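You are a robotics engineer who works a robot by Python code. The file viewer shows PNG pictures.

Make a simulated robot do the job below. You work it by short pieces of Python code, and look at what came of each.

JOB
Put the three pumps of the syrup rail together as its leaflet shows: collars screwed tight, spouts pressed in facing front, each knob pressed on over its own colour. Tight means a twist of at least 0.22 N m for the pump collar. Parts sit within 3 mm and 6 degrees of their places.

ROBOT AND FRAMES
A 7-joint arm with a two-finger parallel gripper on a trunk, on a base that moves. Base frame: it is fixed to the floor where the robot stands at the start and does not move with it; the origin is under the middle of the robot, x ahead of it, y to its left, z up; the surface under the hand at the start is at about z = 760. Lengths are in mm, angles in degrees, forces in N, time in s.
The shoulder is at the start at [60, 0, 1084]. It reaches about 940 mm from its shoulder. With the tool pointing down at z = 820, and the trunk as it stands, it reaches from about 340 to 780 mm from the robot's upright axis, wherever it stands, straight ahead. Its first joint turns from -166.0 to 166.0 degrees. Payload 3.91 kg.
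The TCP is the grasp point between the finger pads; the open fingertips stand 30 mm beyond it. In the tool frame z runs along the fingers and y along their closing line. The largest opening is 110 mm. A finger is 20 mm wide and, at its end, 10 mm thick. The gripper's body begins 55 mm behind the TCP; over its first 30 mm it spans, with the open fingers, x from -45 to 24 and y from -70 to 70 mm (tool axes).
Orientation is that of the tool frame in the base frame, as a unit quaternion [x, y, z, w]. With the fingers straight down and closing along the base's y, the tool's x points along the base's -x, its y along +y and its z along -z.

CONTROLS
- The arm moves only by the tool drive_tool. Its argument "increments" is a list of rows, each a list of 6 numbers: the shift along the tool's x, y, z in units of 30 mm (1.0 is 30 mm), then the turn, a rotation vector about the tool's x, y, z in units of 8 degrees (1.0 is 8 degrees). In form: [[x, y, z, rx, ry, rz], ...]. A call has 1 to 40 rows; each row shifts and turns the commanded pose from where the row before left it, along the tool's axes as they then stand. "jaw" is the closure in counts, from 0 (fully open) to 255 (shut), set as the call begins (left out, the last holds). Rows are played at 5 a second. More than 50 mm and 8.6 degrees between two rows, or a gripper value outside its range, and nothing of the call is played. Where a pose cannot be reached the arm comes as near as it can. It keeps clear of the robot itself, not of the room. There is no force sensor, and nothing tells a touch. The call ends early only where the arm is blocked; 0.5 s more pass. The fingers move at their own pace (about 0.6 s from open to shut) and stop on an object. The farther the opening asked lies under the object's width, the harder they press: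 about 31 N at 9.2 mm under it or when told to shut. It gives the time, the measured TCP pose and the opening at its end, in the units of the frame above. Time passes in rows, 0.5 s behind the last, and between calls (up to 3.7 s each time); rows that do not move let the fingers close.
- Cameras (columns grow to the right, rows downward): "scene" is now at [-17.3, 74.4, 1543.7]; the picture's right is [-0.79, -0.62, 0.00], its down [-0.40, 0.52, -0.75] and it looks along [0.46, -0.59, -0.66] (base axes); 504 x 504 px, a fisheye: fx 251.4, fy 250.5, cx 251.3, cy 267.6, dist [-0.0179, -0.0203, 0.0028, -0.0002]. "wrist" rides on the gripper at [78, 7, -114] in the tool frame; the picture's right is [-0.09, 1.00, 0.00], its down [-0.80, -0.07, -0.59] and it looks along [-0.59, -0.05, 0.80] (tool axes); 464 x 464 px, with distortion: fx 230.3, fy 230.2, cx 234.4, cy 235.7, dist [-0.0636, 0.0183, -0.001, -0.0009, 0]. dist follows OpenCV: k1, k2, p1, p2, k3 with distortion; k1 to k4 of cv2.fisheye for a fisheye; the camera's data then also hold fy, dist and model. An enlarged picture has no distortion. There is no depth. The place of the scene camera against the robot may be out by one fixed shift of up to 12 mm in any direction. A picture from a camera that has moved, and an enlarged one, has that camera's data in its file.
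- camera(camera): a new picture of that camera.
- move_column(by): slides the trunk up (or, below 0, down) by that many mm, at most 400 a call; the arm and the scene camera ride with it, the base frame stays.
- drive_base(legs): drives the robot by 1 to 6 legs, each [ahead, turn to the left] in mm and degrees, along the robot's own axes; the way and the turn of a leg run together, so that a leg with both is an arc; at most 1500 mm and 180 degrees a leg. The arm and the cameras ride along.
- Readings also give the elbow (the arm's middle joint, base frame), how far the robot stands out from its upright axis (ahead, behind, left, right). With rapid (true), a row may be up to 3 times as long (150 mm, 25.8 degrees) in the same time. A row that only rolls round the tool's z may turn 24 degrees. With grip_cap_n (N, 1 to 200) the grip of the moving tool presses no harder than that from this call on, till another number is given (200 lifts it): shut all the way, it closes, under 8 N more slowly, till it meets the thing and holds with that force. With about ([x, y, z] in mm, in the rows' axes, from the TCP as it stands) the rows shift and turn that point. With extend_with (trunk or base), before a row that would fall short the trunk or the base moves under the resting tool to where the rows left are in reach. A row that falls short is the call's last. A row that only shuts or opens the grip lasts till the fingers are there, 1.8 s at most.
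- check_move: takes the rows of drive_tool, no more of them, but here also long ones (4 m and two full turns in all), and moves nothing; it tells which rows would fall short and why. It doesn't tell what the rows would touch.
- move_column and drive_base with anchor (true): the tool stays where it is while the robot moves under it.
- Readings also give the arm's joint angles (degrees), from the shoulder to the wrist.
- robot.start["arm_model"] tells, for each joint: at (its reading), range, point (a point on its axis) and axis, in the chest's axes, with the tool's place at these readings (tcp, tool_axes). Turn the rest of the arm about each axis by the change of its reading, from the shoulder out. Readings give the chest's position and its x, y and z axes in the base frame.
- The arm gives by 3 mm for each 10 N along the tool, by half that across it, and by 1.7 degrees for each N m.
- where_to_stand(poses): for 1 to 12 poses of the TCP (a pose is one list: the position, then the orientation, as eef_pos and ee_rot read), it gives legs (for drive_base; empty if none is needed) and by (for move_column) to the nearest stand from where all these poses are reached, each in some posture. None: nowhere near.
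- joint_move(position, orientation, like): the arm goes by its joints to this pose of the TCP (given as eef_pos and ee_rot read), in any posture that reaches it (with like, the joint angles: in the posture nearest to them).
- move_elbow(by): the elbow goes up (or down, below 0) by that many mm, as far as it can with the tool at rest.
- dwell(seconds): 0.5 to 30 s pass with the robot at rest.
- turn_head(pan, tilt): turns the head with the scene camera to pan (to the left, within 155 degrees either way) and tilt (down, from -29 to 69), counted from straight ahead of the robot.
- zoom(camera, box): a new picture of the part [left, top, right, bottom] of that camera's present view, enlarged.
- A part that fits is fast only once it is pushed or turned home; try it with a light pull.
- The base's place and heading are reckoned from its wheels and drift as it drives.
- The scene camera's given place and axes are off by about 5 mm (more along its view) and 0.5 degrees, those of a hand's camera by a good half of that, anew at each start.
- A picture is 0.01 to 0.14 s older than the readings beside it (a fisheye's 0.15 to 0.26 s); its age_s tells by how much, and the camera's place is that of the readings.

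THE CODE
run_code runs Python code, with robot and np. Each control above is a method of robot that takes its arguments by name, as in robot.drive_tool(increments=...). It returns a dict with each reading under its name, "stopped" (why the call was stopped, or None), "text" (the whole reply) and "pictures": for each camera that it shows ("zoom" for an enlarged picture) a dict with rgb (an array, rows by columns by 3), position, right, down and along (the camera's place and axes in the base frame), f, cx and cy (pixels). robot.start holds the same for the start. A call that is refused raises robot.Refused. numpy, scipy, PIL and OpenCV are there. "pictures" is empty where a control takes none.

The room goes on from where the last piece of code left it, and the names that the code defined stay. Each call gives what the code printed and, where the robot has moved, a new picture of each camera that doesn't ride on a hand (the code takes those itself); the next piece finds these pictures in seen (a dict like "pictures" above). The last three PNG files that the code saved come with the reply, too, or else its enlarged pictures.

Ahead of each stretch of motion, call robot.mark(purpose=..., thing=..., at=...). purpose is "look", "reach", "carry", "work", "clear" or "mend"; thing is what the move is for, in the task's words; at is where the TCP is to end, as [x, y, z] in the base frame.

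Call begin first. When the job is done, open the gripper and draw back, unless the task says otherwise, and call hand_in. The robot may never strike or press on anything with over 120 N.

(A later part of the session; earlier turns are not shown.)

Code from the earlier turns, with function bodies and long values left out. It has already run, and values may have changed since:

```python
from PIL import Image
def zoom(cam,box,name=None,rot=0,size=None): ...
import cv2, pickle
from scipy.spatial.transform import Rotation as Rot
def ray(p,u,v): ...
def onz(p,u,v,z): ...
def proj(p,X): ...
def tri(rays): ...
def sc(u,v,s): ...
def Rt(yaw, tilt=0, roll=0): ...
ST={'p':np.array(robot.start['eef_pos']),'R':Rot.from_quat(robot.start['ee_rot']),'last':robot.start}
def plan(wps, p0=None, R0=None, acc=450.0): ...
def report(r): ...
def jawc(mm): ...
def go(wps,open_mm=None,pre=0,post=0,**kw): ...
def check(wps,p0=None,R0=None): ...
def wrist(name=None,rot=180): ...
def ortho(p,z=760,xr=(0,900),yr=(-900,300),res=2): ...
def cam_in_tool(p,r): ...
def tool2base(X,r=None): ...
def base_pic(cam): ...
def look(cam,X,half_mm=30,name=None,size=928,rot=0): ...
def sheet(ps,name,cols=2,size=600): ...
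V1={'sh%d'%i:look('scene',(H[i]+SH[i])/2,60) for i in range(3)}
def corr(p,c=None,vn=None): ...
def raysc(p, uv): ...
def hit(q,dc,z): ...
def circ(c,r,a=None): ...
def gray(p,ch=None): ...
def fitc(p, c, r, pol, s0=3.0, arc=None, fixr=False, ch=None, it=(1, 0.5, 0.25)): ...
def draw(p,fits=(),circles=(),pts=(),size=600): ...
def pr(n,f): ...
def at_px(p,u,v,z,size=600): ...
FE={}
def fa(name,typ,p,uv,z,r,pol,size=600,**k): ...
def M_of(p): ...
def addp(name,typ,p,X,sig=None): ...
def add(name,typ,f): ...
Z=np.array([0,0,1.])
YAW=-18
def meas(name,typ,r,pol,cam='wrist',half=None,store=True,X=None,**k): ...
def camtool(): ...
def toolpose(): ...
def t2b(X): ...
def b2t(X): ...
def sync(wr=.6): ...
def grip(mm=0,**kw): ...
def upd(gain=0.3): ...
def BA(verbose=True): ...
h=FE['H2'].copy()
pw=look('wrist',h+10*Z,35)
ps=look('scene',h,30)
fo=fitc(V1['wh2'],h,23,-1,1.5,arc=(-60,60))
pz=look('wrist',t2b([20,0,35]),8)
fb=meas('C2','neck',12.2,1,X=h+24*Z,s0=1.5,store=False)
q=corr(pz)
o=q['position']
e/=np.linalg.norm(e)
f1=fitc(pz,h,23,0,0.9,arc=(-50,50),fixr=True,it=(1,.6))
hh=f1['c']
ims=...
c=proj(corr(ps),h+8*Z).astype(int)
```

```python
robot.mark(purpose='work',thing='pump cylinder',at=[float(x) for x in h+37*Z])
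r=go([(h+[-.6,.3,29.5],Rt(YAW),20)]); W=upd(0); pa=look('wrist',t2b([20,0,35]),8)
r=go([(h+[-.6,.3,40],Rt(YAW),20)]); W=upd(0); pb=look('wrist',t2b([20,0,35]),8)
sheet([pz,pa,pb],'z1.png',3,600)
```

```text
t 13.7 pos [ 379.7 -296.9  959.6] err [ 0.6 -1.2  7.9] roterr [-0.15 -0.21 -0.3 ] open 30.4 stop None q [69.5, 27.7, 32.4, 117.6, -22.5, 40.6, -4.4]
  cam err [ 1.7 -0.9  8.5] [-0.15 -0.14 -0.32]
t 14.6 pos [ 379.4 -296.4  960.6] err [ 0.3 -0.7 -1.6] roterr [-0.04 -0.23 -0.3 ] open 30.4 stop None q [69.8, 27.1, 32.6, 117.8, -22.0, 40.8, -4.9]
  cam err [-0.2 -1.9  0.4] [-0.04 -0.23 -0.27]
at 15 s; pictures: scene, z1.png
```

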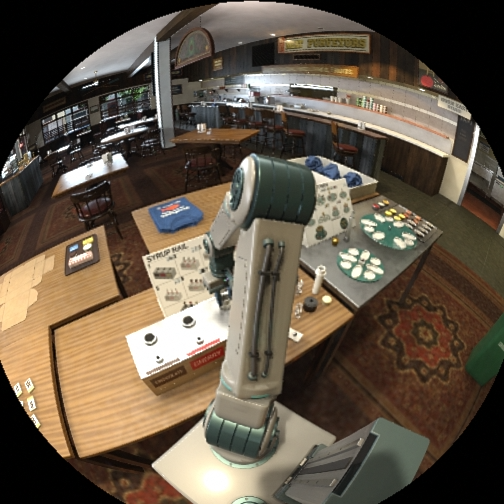

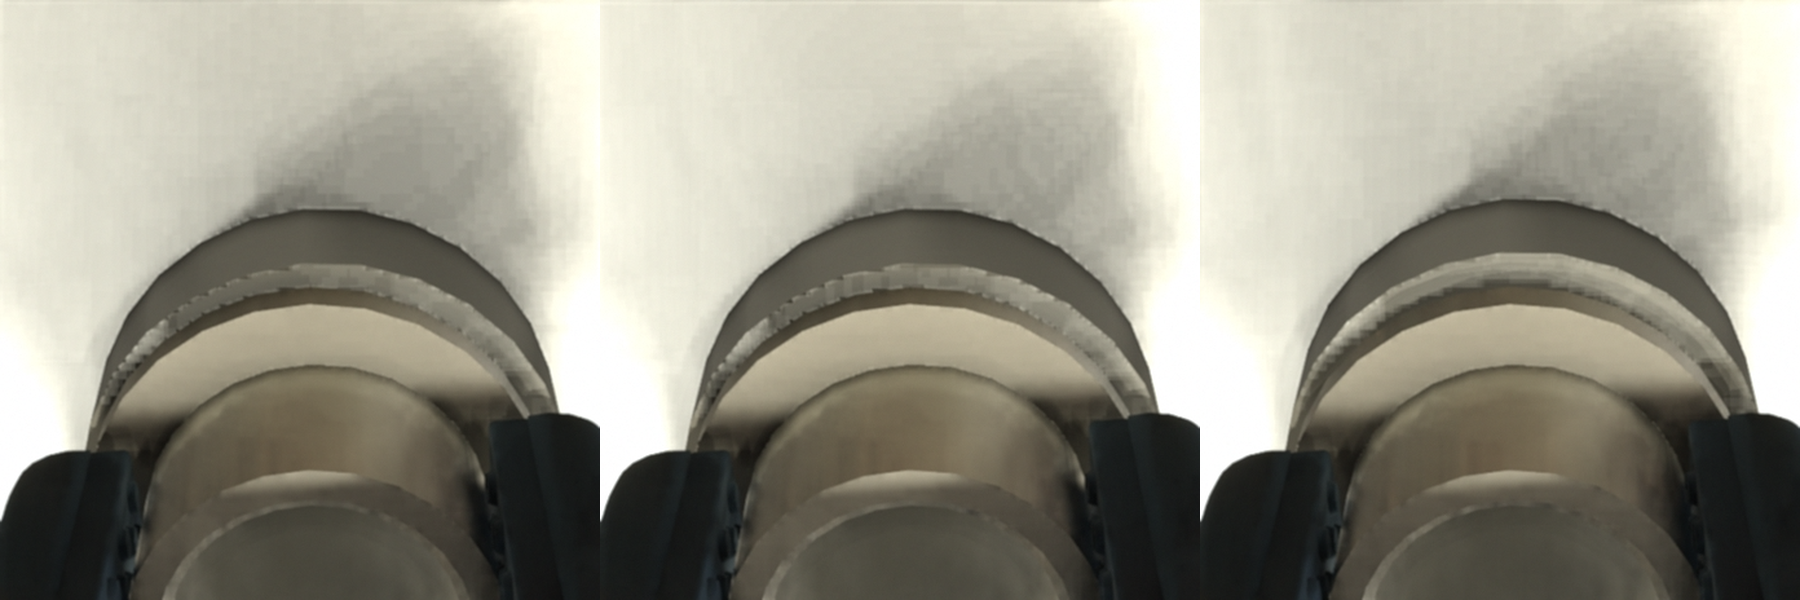

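```python
r=go([(h+[-.6,.3,36],Rt(YAW),20)])
ST['p']=ST['p']+[.4,-.7,0.2]; ST['R']=Rot.from_rotvec(np.radians([0,-.1,-.2]))*ST['R']
cB=FE['cB'].copy()
def mk(purpose,thing,at): robot.mark(purpose=purpose,thing=thing,at=[float(round(x,1)) for x in at])
mk('reach','pump cylinder',cB+14.5*Z)
r=go([(h+85*Z,Rt(YAW),180,35),(cB+100*Z,Rt(YAW),220,50),(cB+35*Z,Rt(YAW),150,5),(cB+14.5*Z,Rt(YAW),70)],open_mm=52,pre=2)
W=upd(); Image.fromarray(W['rgb']).resize((928,928),Image.LANCZOS).save('w.png')
def neck(X,store=None,typ='neck'):
    # outer top edge of a cylinder's neck / chamfer; returns centre
    p=look('wrist',X,24); f0=fitc(p,X,16,-1,2.5,arc=(125,235),fixr=True); 
    f=fitc(p,f0['c'],12.2,1,0.6,it=(1,1),fixr=True,arc=(-60,60)); pr('outer',f0); pr('bore',f); print('in tool',b2t(f0['c']),b2t(f['c']))
    return f0,f
f0,f=neck(cB+.6*Z); sheet([draw(f0['p'],[f0,f]),look('scene',h,30)],'z1.png')
```

```text
t 15.3 pos [ 378.9 -296.8  959. ] err [-0.2 -1.1  0.8] roterr [-0.04 -0.23 -0.3 ] open 30.4 stop None q [69.5, 27.5, 32.3, 117.8, -22.3, 40.5, -4.6]
t 18.9 pos [ 321.  -575.4  911.7] err [-0.9  0.2  0.5] roterr [-0.19  0.26  0.28] open 52.5 stop None q [80.9, 55.1, 27.5, 72.9, -26.9, 58.2, -31.5]
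  cam err [-0.7  0.7  1.1] [-0.3   0.22  0.23]
outer [ 322.88 -574.36  897.33] r 16.00 rms 0.04 n 22
bore [ 322.36 -574.06  897.33] r 12.20 rms 0.03 n 18
in tool [-1.5  1.2 14.9] [-0.9  1.3 14.9]
at 19 s; pictures: scene, w.png, z1.png
```

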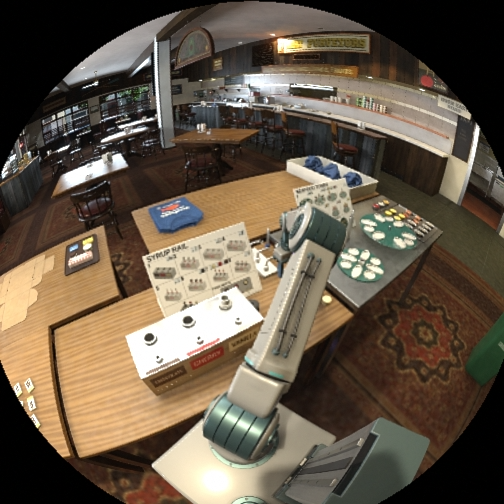

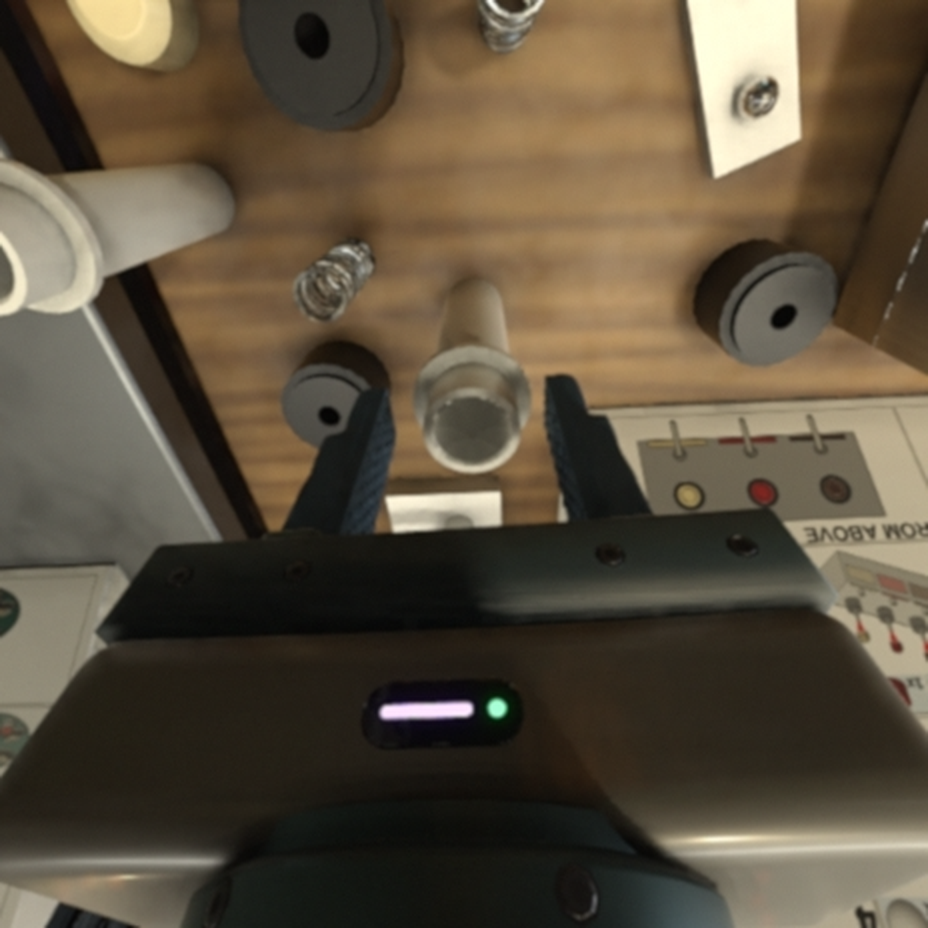

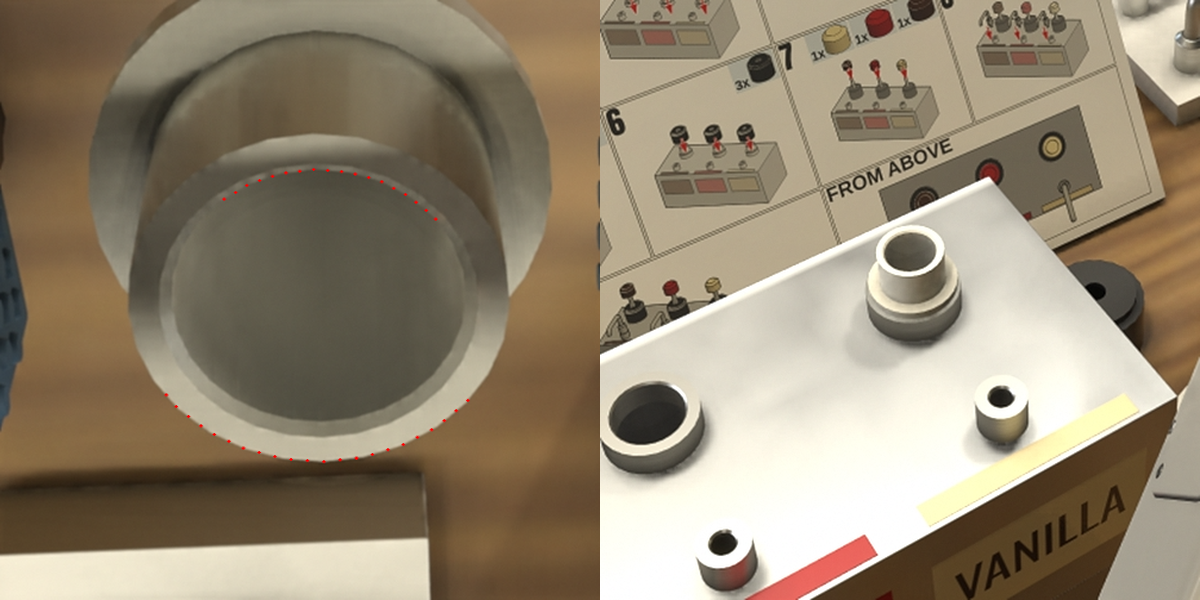

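```python
B1=zoom('scene',[225,215,315,305],'z1.png',size=900)
B2=zoom('scene',[150,310,290,450],'z2.png',size=900)
B3=zoom('scene',[0,200,260,460],'z3.png',size=1000)
for n in('k1','k2','k3'): meas(n,'colhole',6.3,1,s0=2)
add('cB','bore',dict(f0,c=f0['c']-.6*Z))
```

```text
k1 [ 197.36 -586.26  800.96] r 6.62 rms 0.02 n 72
k2 [ 336.93 -667.82  800.96] r 6.56 rms 0.01 n 72
k3 [ 373.67 -429.67  800.96] r 6.53 rms 0.02 n 72
cB [ 322.88 -574.36  896.73] r 16.00 rms 0.04 n 22
at 19 s; pictures: z1.png, z2.png, z3.png
```

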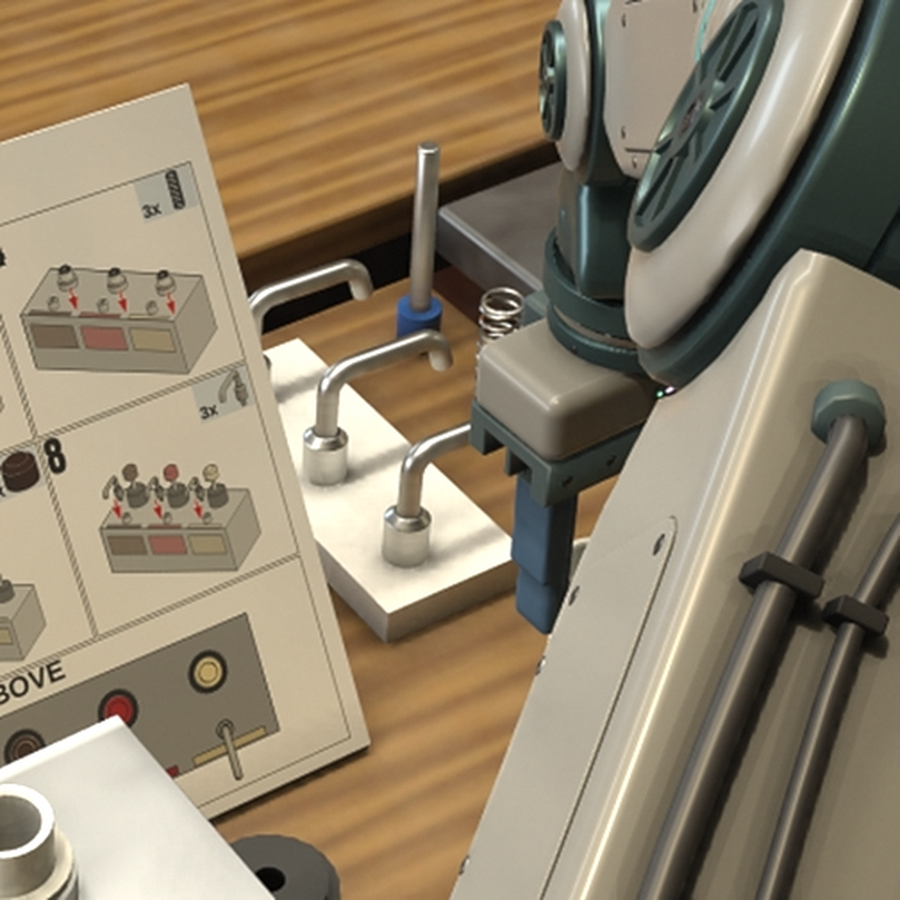

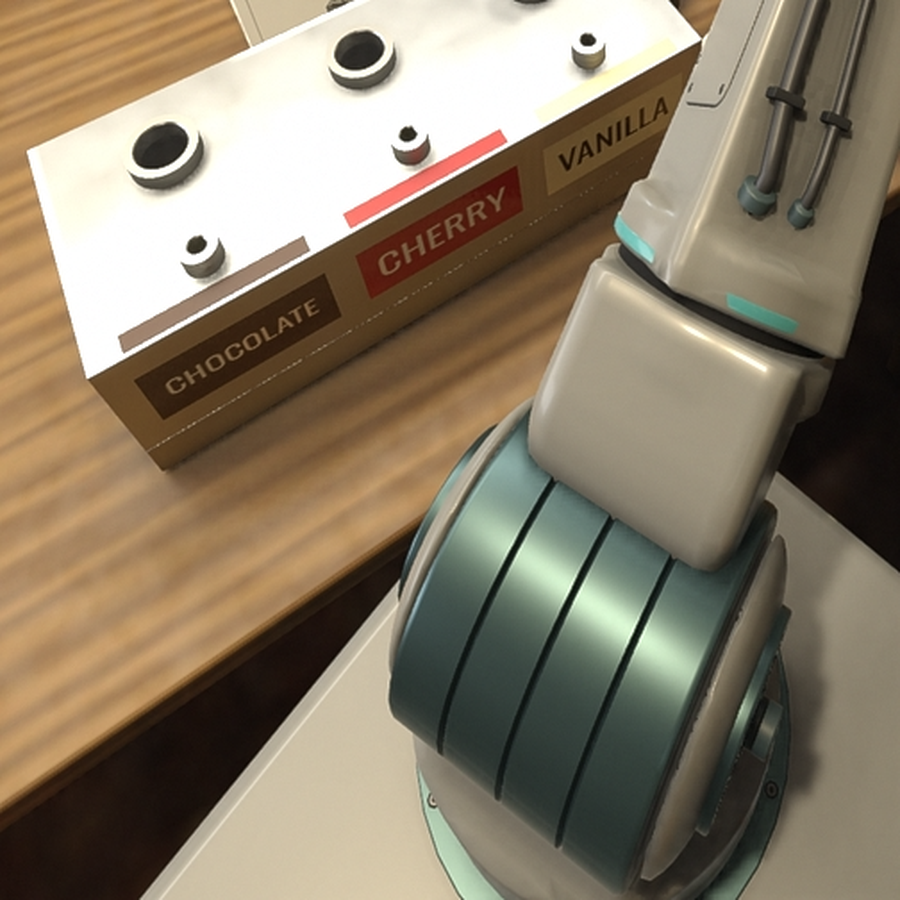

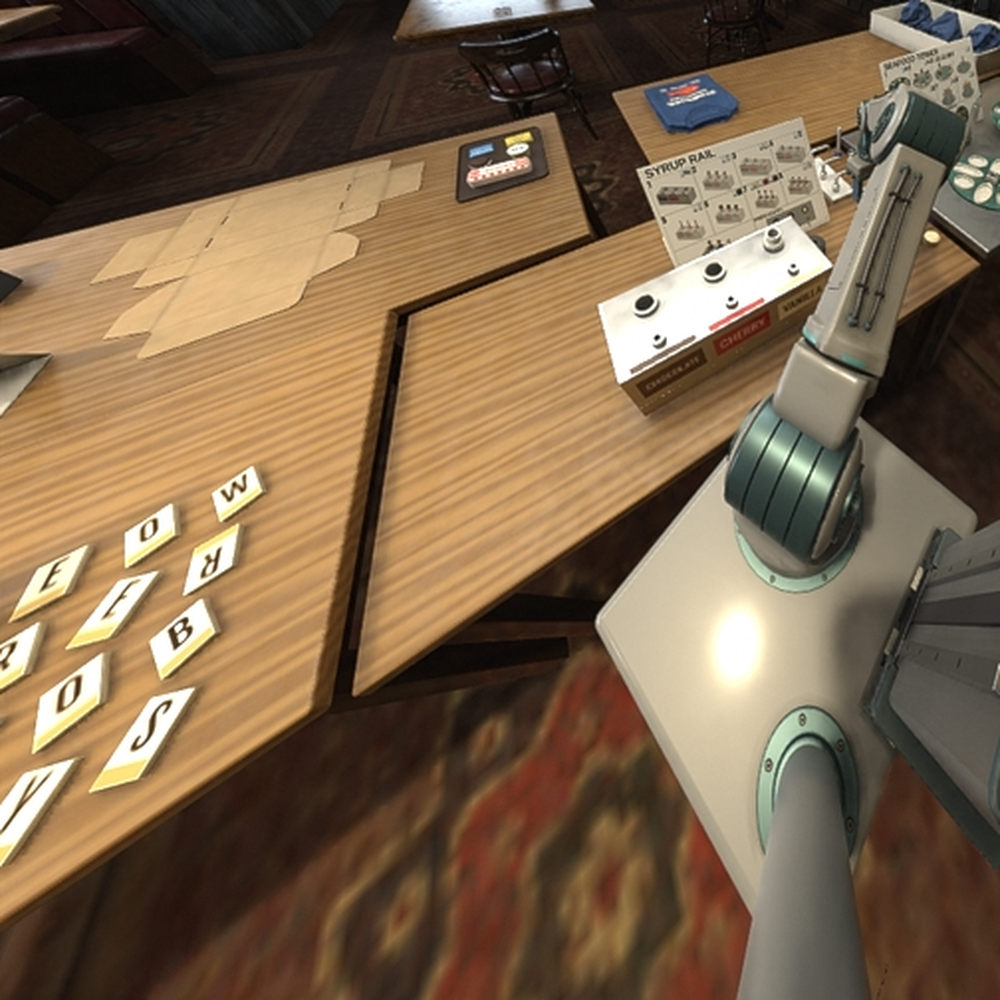

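```python
BA(['cC','H0','H1','H2'])
def nudge_grip(dtool,mm=0,**kw):
    # small centring shift while the fingers close
    d=ST['R'].apply(dtool); rows=[[float(x) for x in np.r_[np.array(dtool)/30,0,0,0]],[0.]*6]
    r=robot.drive_tool(increments=rows,jaw=jawc(mm),**kw); ST['p']=ST['p']+d; report(r); return r
r=nudge_grip([-.8,1.0,0.3]); print(ST['p'])
h=FE['H1'].copy()
mk('carry','pump cylinder',h+36*Z)
ST['p']=np.r_[FE['cB'][:2],ST['p'][2]]+[-.2,-.2,0]
r=go([(np.r_[cB[:2],1120],Rt(YAW),220,80),(np.r_[h[:2],1120],Rt(YAW),220,30),(h+158.5*Z,Rt(YAW),100)])
W=upd(); Image.fromarray(W['rgb']).resize((928,928),Image.LANCZOS).save('w.png')
def foot(h,L=149.5):
    pw=look('wrist',h,30)
    fh=fitc(pw,h,17.3,1,2.5,arc=(-80,80),fixr=True); pr('hole',fh)
    fb=fitc(pw,t2b([0,0,L]),15.5,-1,2.5,arc=(-50,50),fixr=True); pr('bot',fb); print('foot in tool',b2t(fb['c']),'d',fh['c']-fb['c'])
    Image.fromarray(draw(pw,[fh,fb],size=700)).save('z1.png'); return fh,fb
fh,fb=foot(h)
```

```text
cal w [ 0.69 -0.53  1.07 -0.18 -0.17 -0.26] s [-0.08 -1.21  4.18 -0.09 -0.15 -0.54]
chi 0.36 worst [('H2', 'wrist', 0.0, 1.0), ('S2', 'scene', 3.3, 0.9), ('H0', 'wrist', 0.0, 0.8)]
H0 [463.15 -38.94 922.53] [1.03 0.8  1.26]
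H1 [ 421.8  -167.07  922.53] [0.85 0.59 1.26]
H2 [ 379.87 -295.6   922.53] [0.72 0.49 1.26]
cC [ 217.97 -680.88  896.87] [0.77 0.83 1.24]
t 19.4 pos [ 320.1 -574.7  912.3] err [-2.6  0.1  1.1] roterr [-0.34  0.23 -0.02] open 31.0 stop None q [80.8, 55.1, 27.4, 73.0, -27.0, 58.0, -31.4]
[ 322.7 -574.8  911.2]
t 23.5 pos [ 422.1 -166.7 1081.1] err [0.3 0.4 0.1] roterr [-0.13 -0.1  -0.3 ] open 31.0 stop None q [66.2, 11.0, 46.1, 117.1, -9.7, 55.5, 3.2]
  cam err [ 1.2  1.6 -0.6] [-0.18 -0.07 -0.25]
hole [ 421.85 -166.73  922.53] r 17.30 rms 0.05 n 31
bot [ 424.22 -164.61  930.88] r 15.50 rms 0.06 n 20
foot in tool [ -0.6   1.6 149.5] d [-2.4 -2.1 -8.4]
at 23 s; pictures: scene, w.png, z1.png
```

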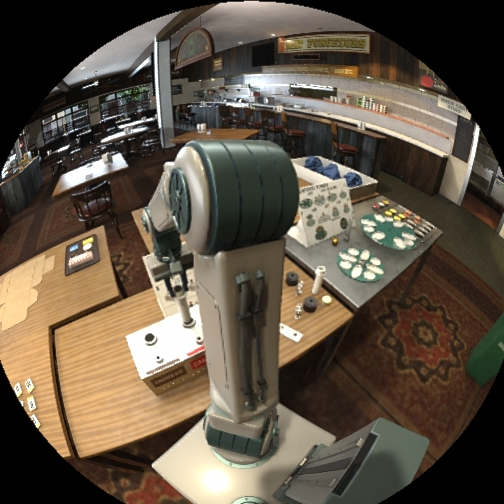

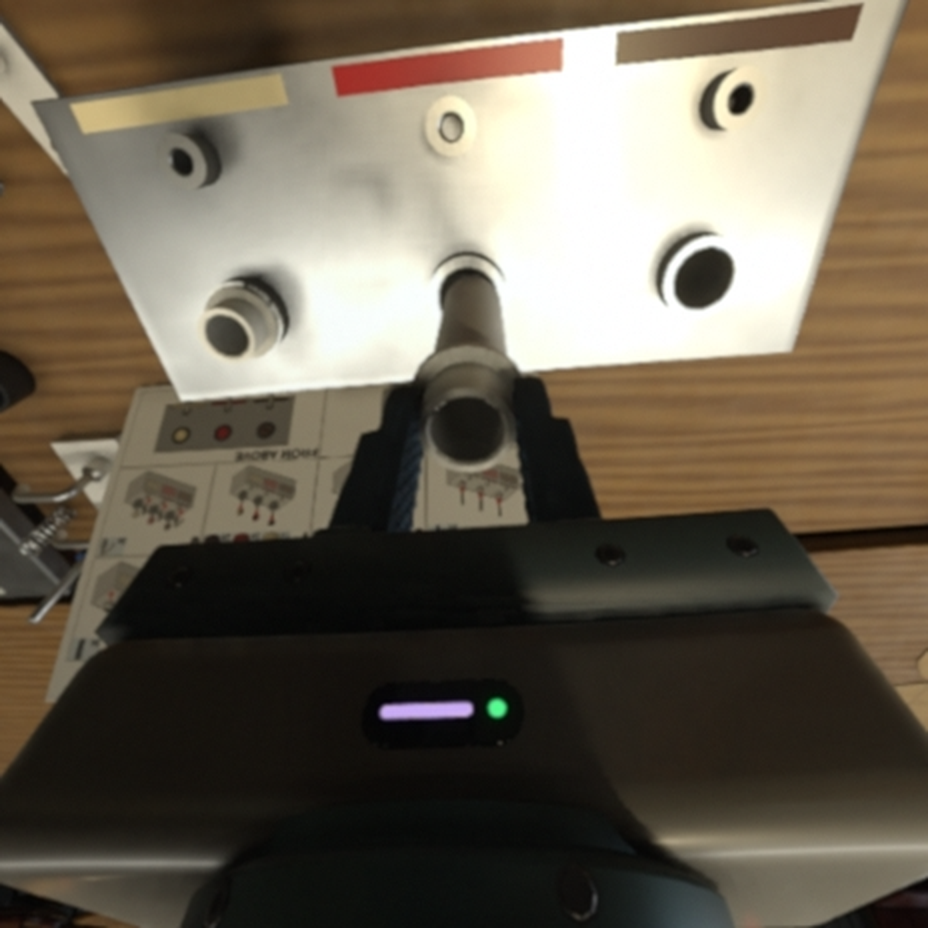

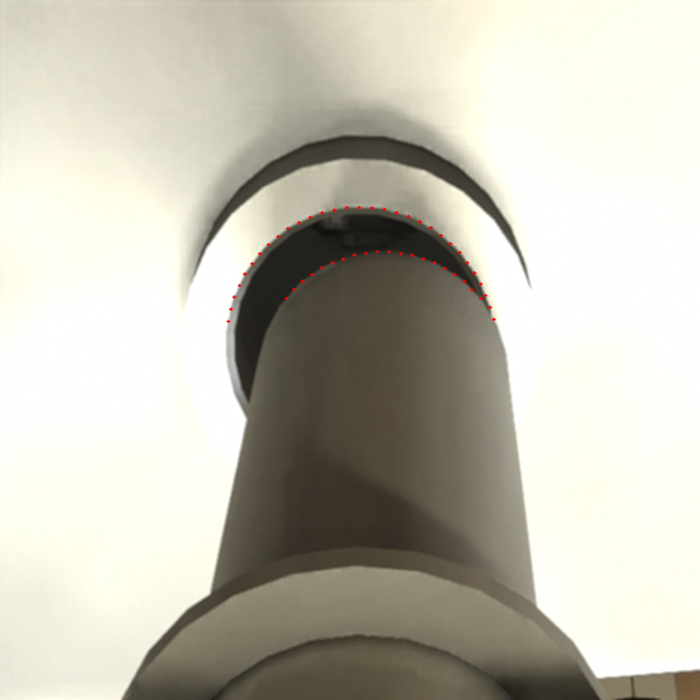

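```python
import time
t0=time.time()
add('H1','hole',fh); meas('H0','hole',17.3,1)
for n in('S0','S1','S2'): meas(n,'small',6.2,1,s0=2)
BA(['H0','H1','H2','S0','S1','S2']); print(time.time()-t0)
f0,f=neck(t2b([0,0,14.8]))
fh,fb=foot(FE['H1']); print(toolpose()[0],ST['p'])
C1=zoom('scene',[250,220,360,350],'z2.png',size=900)
C2=zoom('scene',[270,130,450,310],'z3.png',size=1000)
```

```text
H1 [ 421.85 -166.73  922.53] r 17.30 rms 0.05 n 31
H0 [463.42 -38.58 922.53] r 17.29 rms 0.04 n 72
S0 [385.56 -13.37 926.54] r 6.20 rms 0.01 n 72
S1 [ 344.06 -141.56  926.54] r 6.19 rms 0.01 n 63
S2 [ 302.53 -269.72  926.54] r 6.21 rms 0.02 n 64
cal w [ 0.91 -0.63  1.07 -0.21 -0.24 -0.27] s [-0.05 -1.31  4.13 -0.09 -0.14 -0.53]
chi 0.35 worst [('H0', 'wrist', 0.0, 1.0), ('H2', 'wrist', 0.0, 0.8), ('S2', 'scene', 3.3, 0.8)]
H0 [463.5  -38.98 922.36] [0.92 0.65 1.2 ]
H1 [ 421.86 -167.25  922.36] [0.77 0.46 1.2 ]
H2 [ 379.98 -295.71  922.36] [0.68 0.45 1.2 ]
S0 [385.59 -13.66 926.38] [0.87 0.67 1.23]
S1 [ 343.87 -141.91  926.38] [0.74 0.47 1.23]
S2 [ 302.09 -270.4   926.38] [0.66 0.43 1.23]
3.9716711044311523
outer [ 423.94 -166.36 1065.96] r 16.00 rms 0.07 n 22
bore [ 423.34 -166.2  1065.96] r 12.20 rms 0.02 n 24
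in tool [-1.2 -0.2 14.8] [-0.6 -0.3 14.8]
hole [ 421.78 -167.22  922.36] r 17.30 rms 0.06 n 31
bot [ 424.05 -165.03  931.26] r 15.50 rms 0.06 n 20
foot in tool [ -0.6   1.5 149.5] d [-2.3 -2.2 -8.9]
[ 422.8 -165.7 1080.8] [ 422.  -166.8 1080.9]
at 23 s; pictures: z1.png, z2.png, z3.png
```

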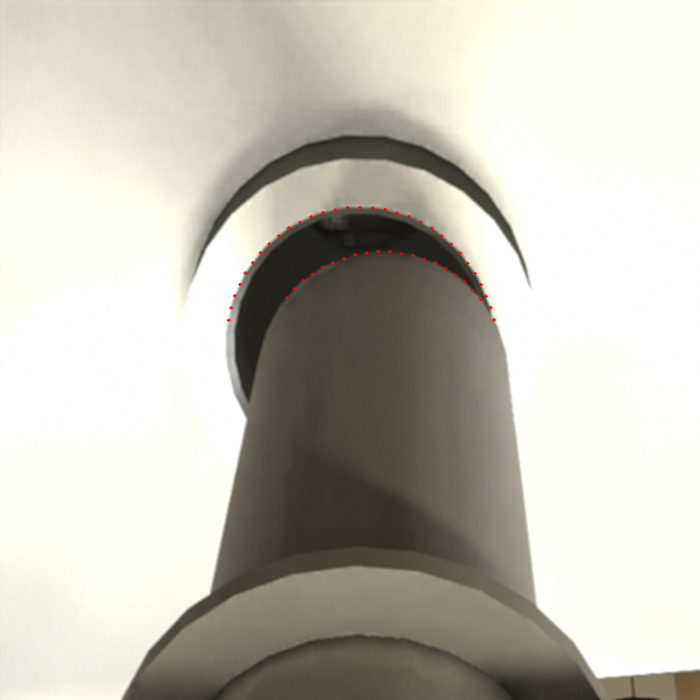

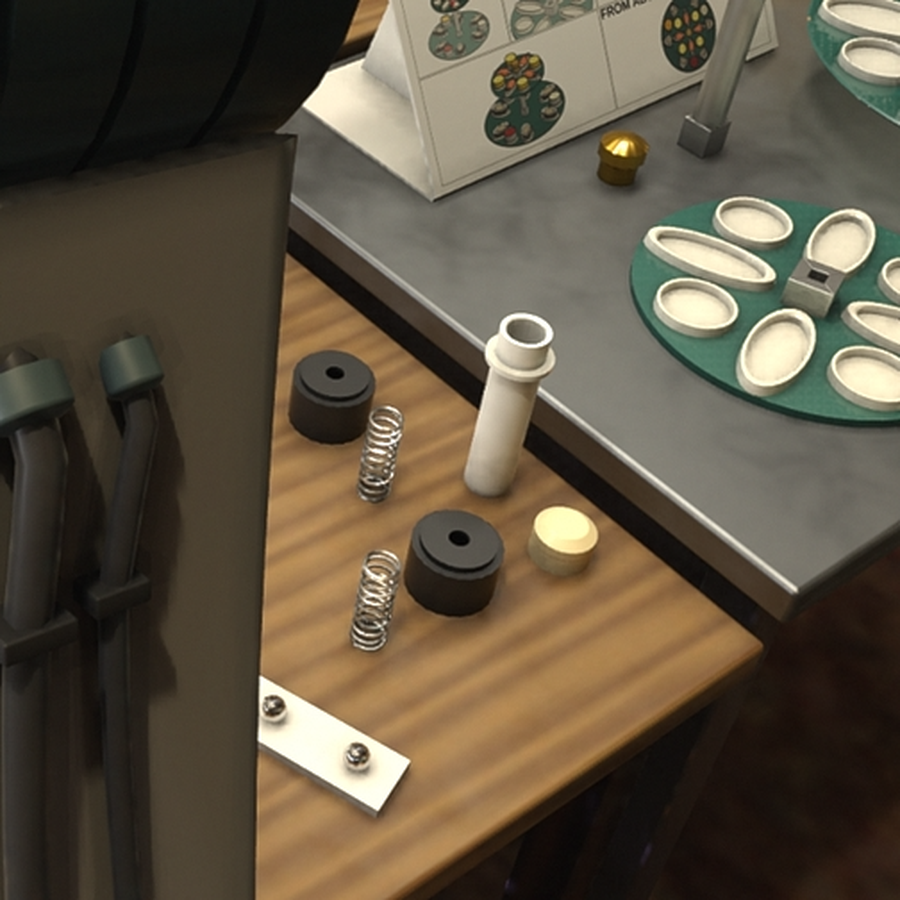

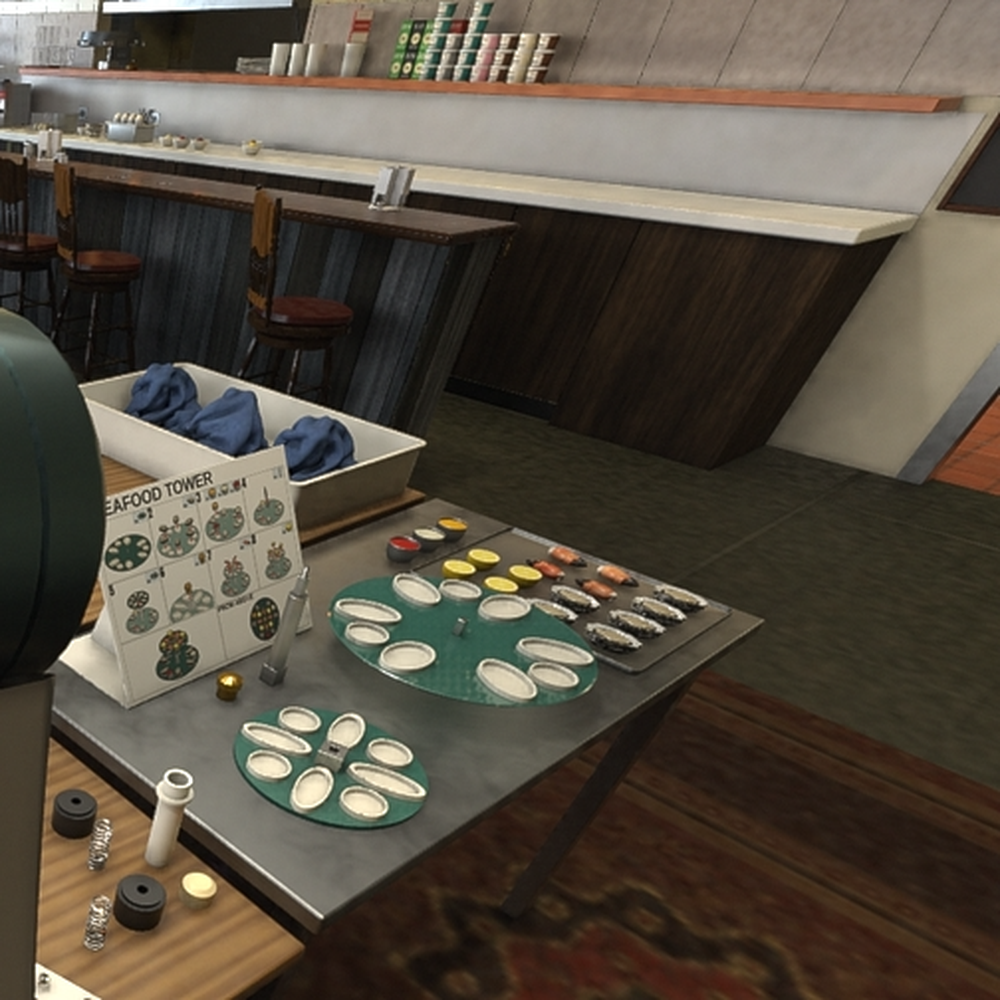

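```python
def upright(R,axis):
    a=R.apply(np.array(axis)/np.linalg.norm(axis)); v=np.cross(a,[0,0,-1.]); return Rot.from_rotvec(v)*R
def setST(g=1.):
    p,R=toolpose(); ST['p']=ST['p']+g*(p-ST['p']); ST['R']=Rot.from_rotvec(g*(R*ST['R'].inv()).as_rotvec())*ST['R']
def insert_cyl(h,top,ft):
    setST(); R=upright(Rt(YAW),ft-top); P=lambda z: h+z*Z-R.apply(ft)
    r=go([(P(5),R,30,1.5),(P(-8),R,35,0),(P(-100),R,120,0),(P(-114.5),R,35)]); return r
h=FE['H1'].copy()
r=insert_cyl(h,np.array([-.9,-.25,14.8]),np.array([-.6,1.5,149.5]))
W=upd(0); sheet([look('wrist',t2b([20,0,35]),8),look('scene',h,30)],'z1.png',2,700)
```

```text
t 25.7 pos [ 422.3 -168.2  960.2] err [ 1.2 -1.7  2.8] roterr [0.2  0.1  0.28] open 31.0 stop None q [56.9, 24.3, 38.1, 124.5, -25.1, 38.8, 16.5]
  cam err [ 0.9 -0.9  5. ] [0.16 0.19 0.23]
at 26 s; pictures: scene, z1.png
```

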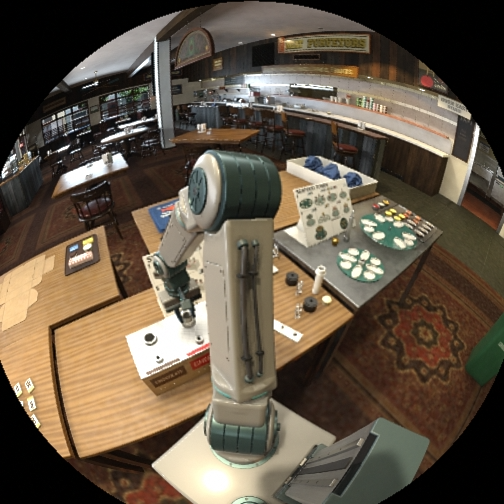

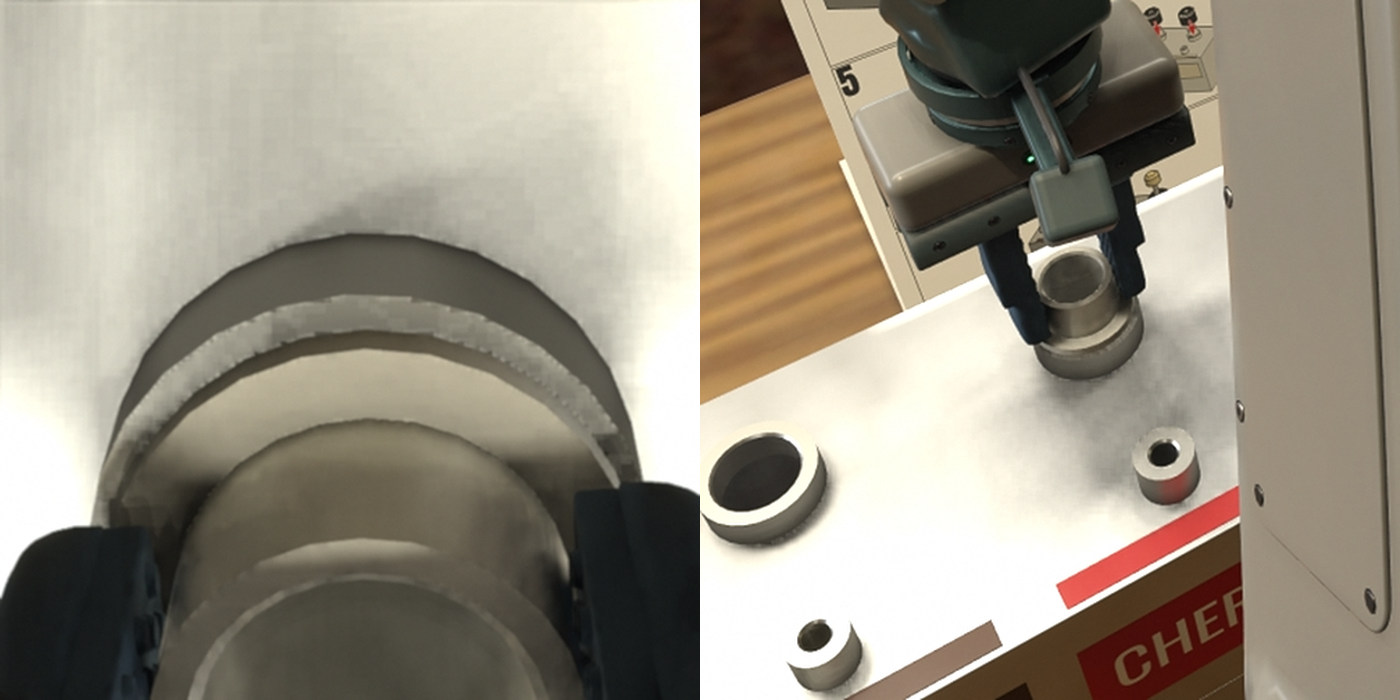

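```python
ST['p']=ST['p']+[.5,-.5,0.3]
cC=FE['cC'].copy()
mk('reach','pump cylinder',cC+14*Z)
r=go([(h+100*Z,Rt(YAW),180,35),(cC+125*Z,Rt(YAW),230,60),(cC+35*Z,Rt(YAW),150,5),(cC+13.7*Z,Rt(YAW),70)],open_mm=52,pre=2)
W=upd(); Image.fromarray(W['rgb']).resize((928,928),Image.LANCZOS).save('w.png')
f0,f=neck(cC+.6*Z); sheet([draw(f0['p'],[f0,f]),look('scene',h,30)],'z1.png')
```

```text
t 30.7 pos [ 220.4 -681.6  909.3] err [ 2.5 -0.6 -1.2] roterr [0.15 0.21 0.28] open 51.9 stop None q [86.4, 67.5, 26.6, 46.1, -26.1, 71.0, -48.7]
  cam err [ 2.4 -1.3 -0.4] [0.11 0.22 0.36]
outer [ 217.03 -681.27  897.44] r 16.00 rms 0.03 n 22
bore [ 216.62 -680.7   897.44] r 12.20 rms 0.19 n 19
in tool [ 3.3 -0.  12.7] [ 3.9  0.4 12.7]
at 31 s; pictures: scene, w.png, z1.png
```

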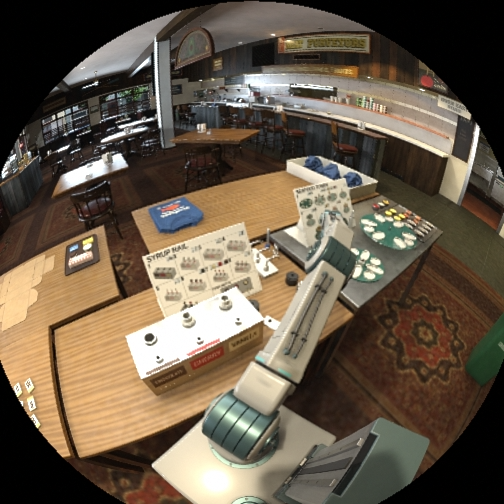

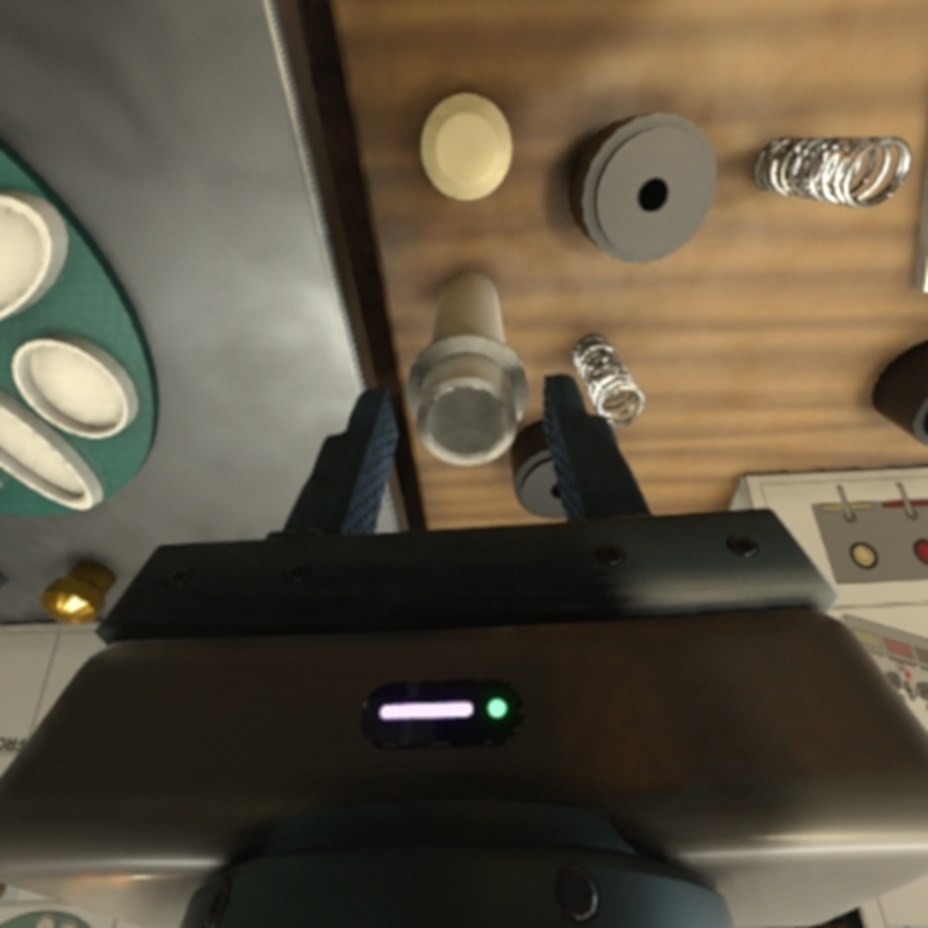

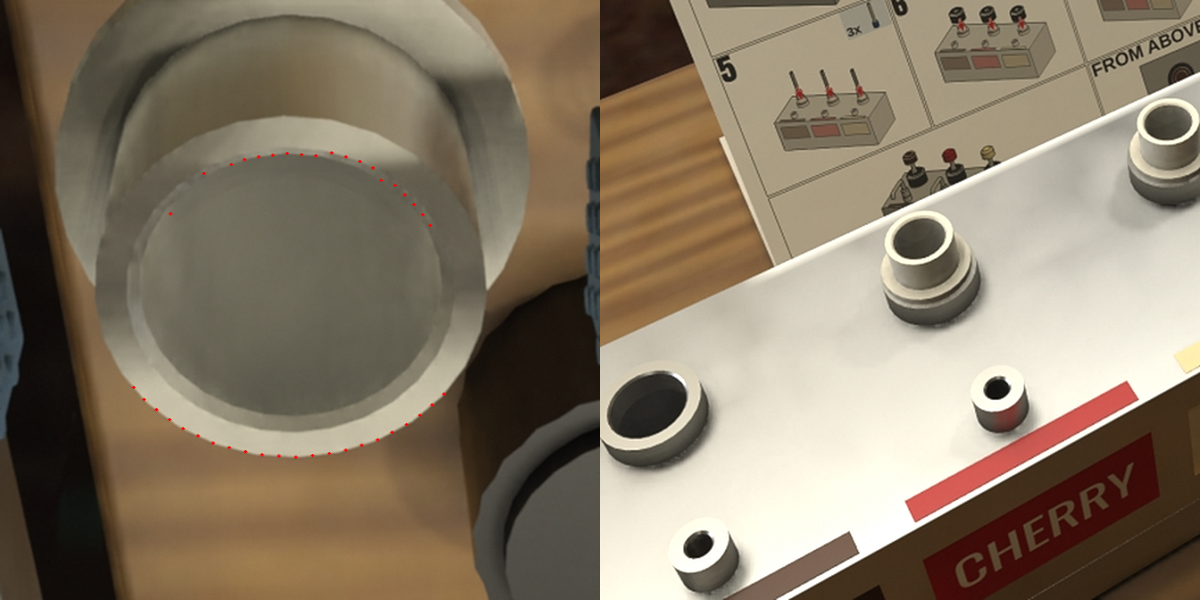

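```python
add('cC','bore',dict(f0,c=f0['c']-.6*Z)); meas('k1','colhole',6.3,1,s0=2)
V2={'knob':look('wrist',[147,-648,780],30),'sp1':look('wrist',[212,-514,795],45),'sp2':look('wrist',[272,-625,795],45),'k1':look('wrist',FE['k1']-15*Z,40),
    'sp':look('scene',[480,-700,830],100),'rail':look('scene',FE['H1'],60)}
sheet(list(V2.values()),'z2.png',3,600)
d=ST['R'].apply([3.5,0,-.8])
r=go([(ST['p']+d,None,30)]); r=grip(0)
ST['p']=cC+13.7*Z
h=FE['H0'].copy()
mk('carry','pump cylinder',h+36*Z)
r=go([(np.r_[cC[:2],1040],Rt(YAW),220,90),([330,-450,1125],Rt(YAW),230,80),(np.r_[h[:2],1125],Rt(YAW),230,30),(h+158.5*Z,Rt(YAW),100)])
W=upd(); Image.fromarray(W['rgb']).resize((928,928),Image.LANCZOS).save('w.png')
fh,fb=foot(h)
```

```text
cC [ 217.03 -681.27  896.84] r 16.00 rms 0.03 n 22
k1 [ 195.72 -587.69  800.87] r 6.57 rms 0.01 n 72
t 31.4 pos [ 217.4 -679.8  910.8] err [ 2.1  0.4 -0.3] roterr [-0.02  0.05  0.19] open 51.9 stop None q [87.7, 67.2, 28.9, 47.2, -28.3, 70.9, -47.8]
t 31.9 pos [ 217.3 -680.1  910.9] err [ 2.   0.1 -0.2] roterr [-0.02  0.05  0.19] open 29.8 stop None q [87.6, 67.3, 28.8, 47.0, -28.3, 71.0, -47.9]
t 36.7 pos [ 461.9  -36.3 1082.4] err [-1.6  2.7  1.5] roterr [0.02 0.11 0.28] open 29.8 stop None q [52.8, 13.6, 53.9, 115.8, -13.0, 57.0, 25.4]
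  cam err [-1.9  2.   1.5] [0.02 0.16 0.24]
hole [462.83 -39.88 922.36] r 17.30 rms 0.06 n 27
bot [461.45 -37.42 932.89] r 15.50 rms 0.04 n 19
foot in tool [ -0.4  -0.4 149.5] d [  1.4  -2.5 -10.5]
at 37 s; pictures: scene, z2.png, w.png, z1.png
```

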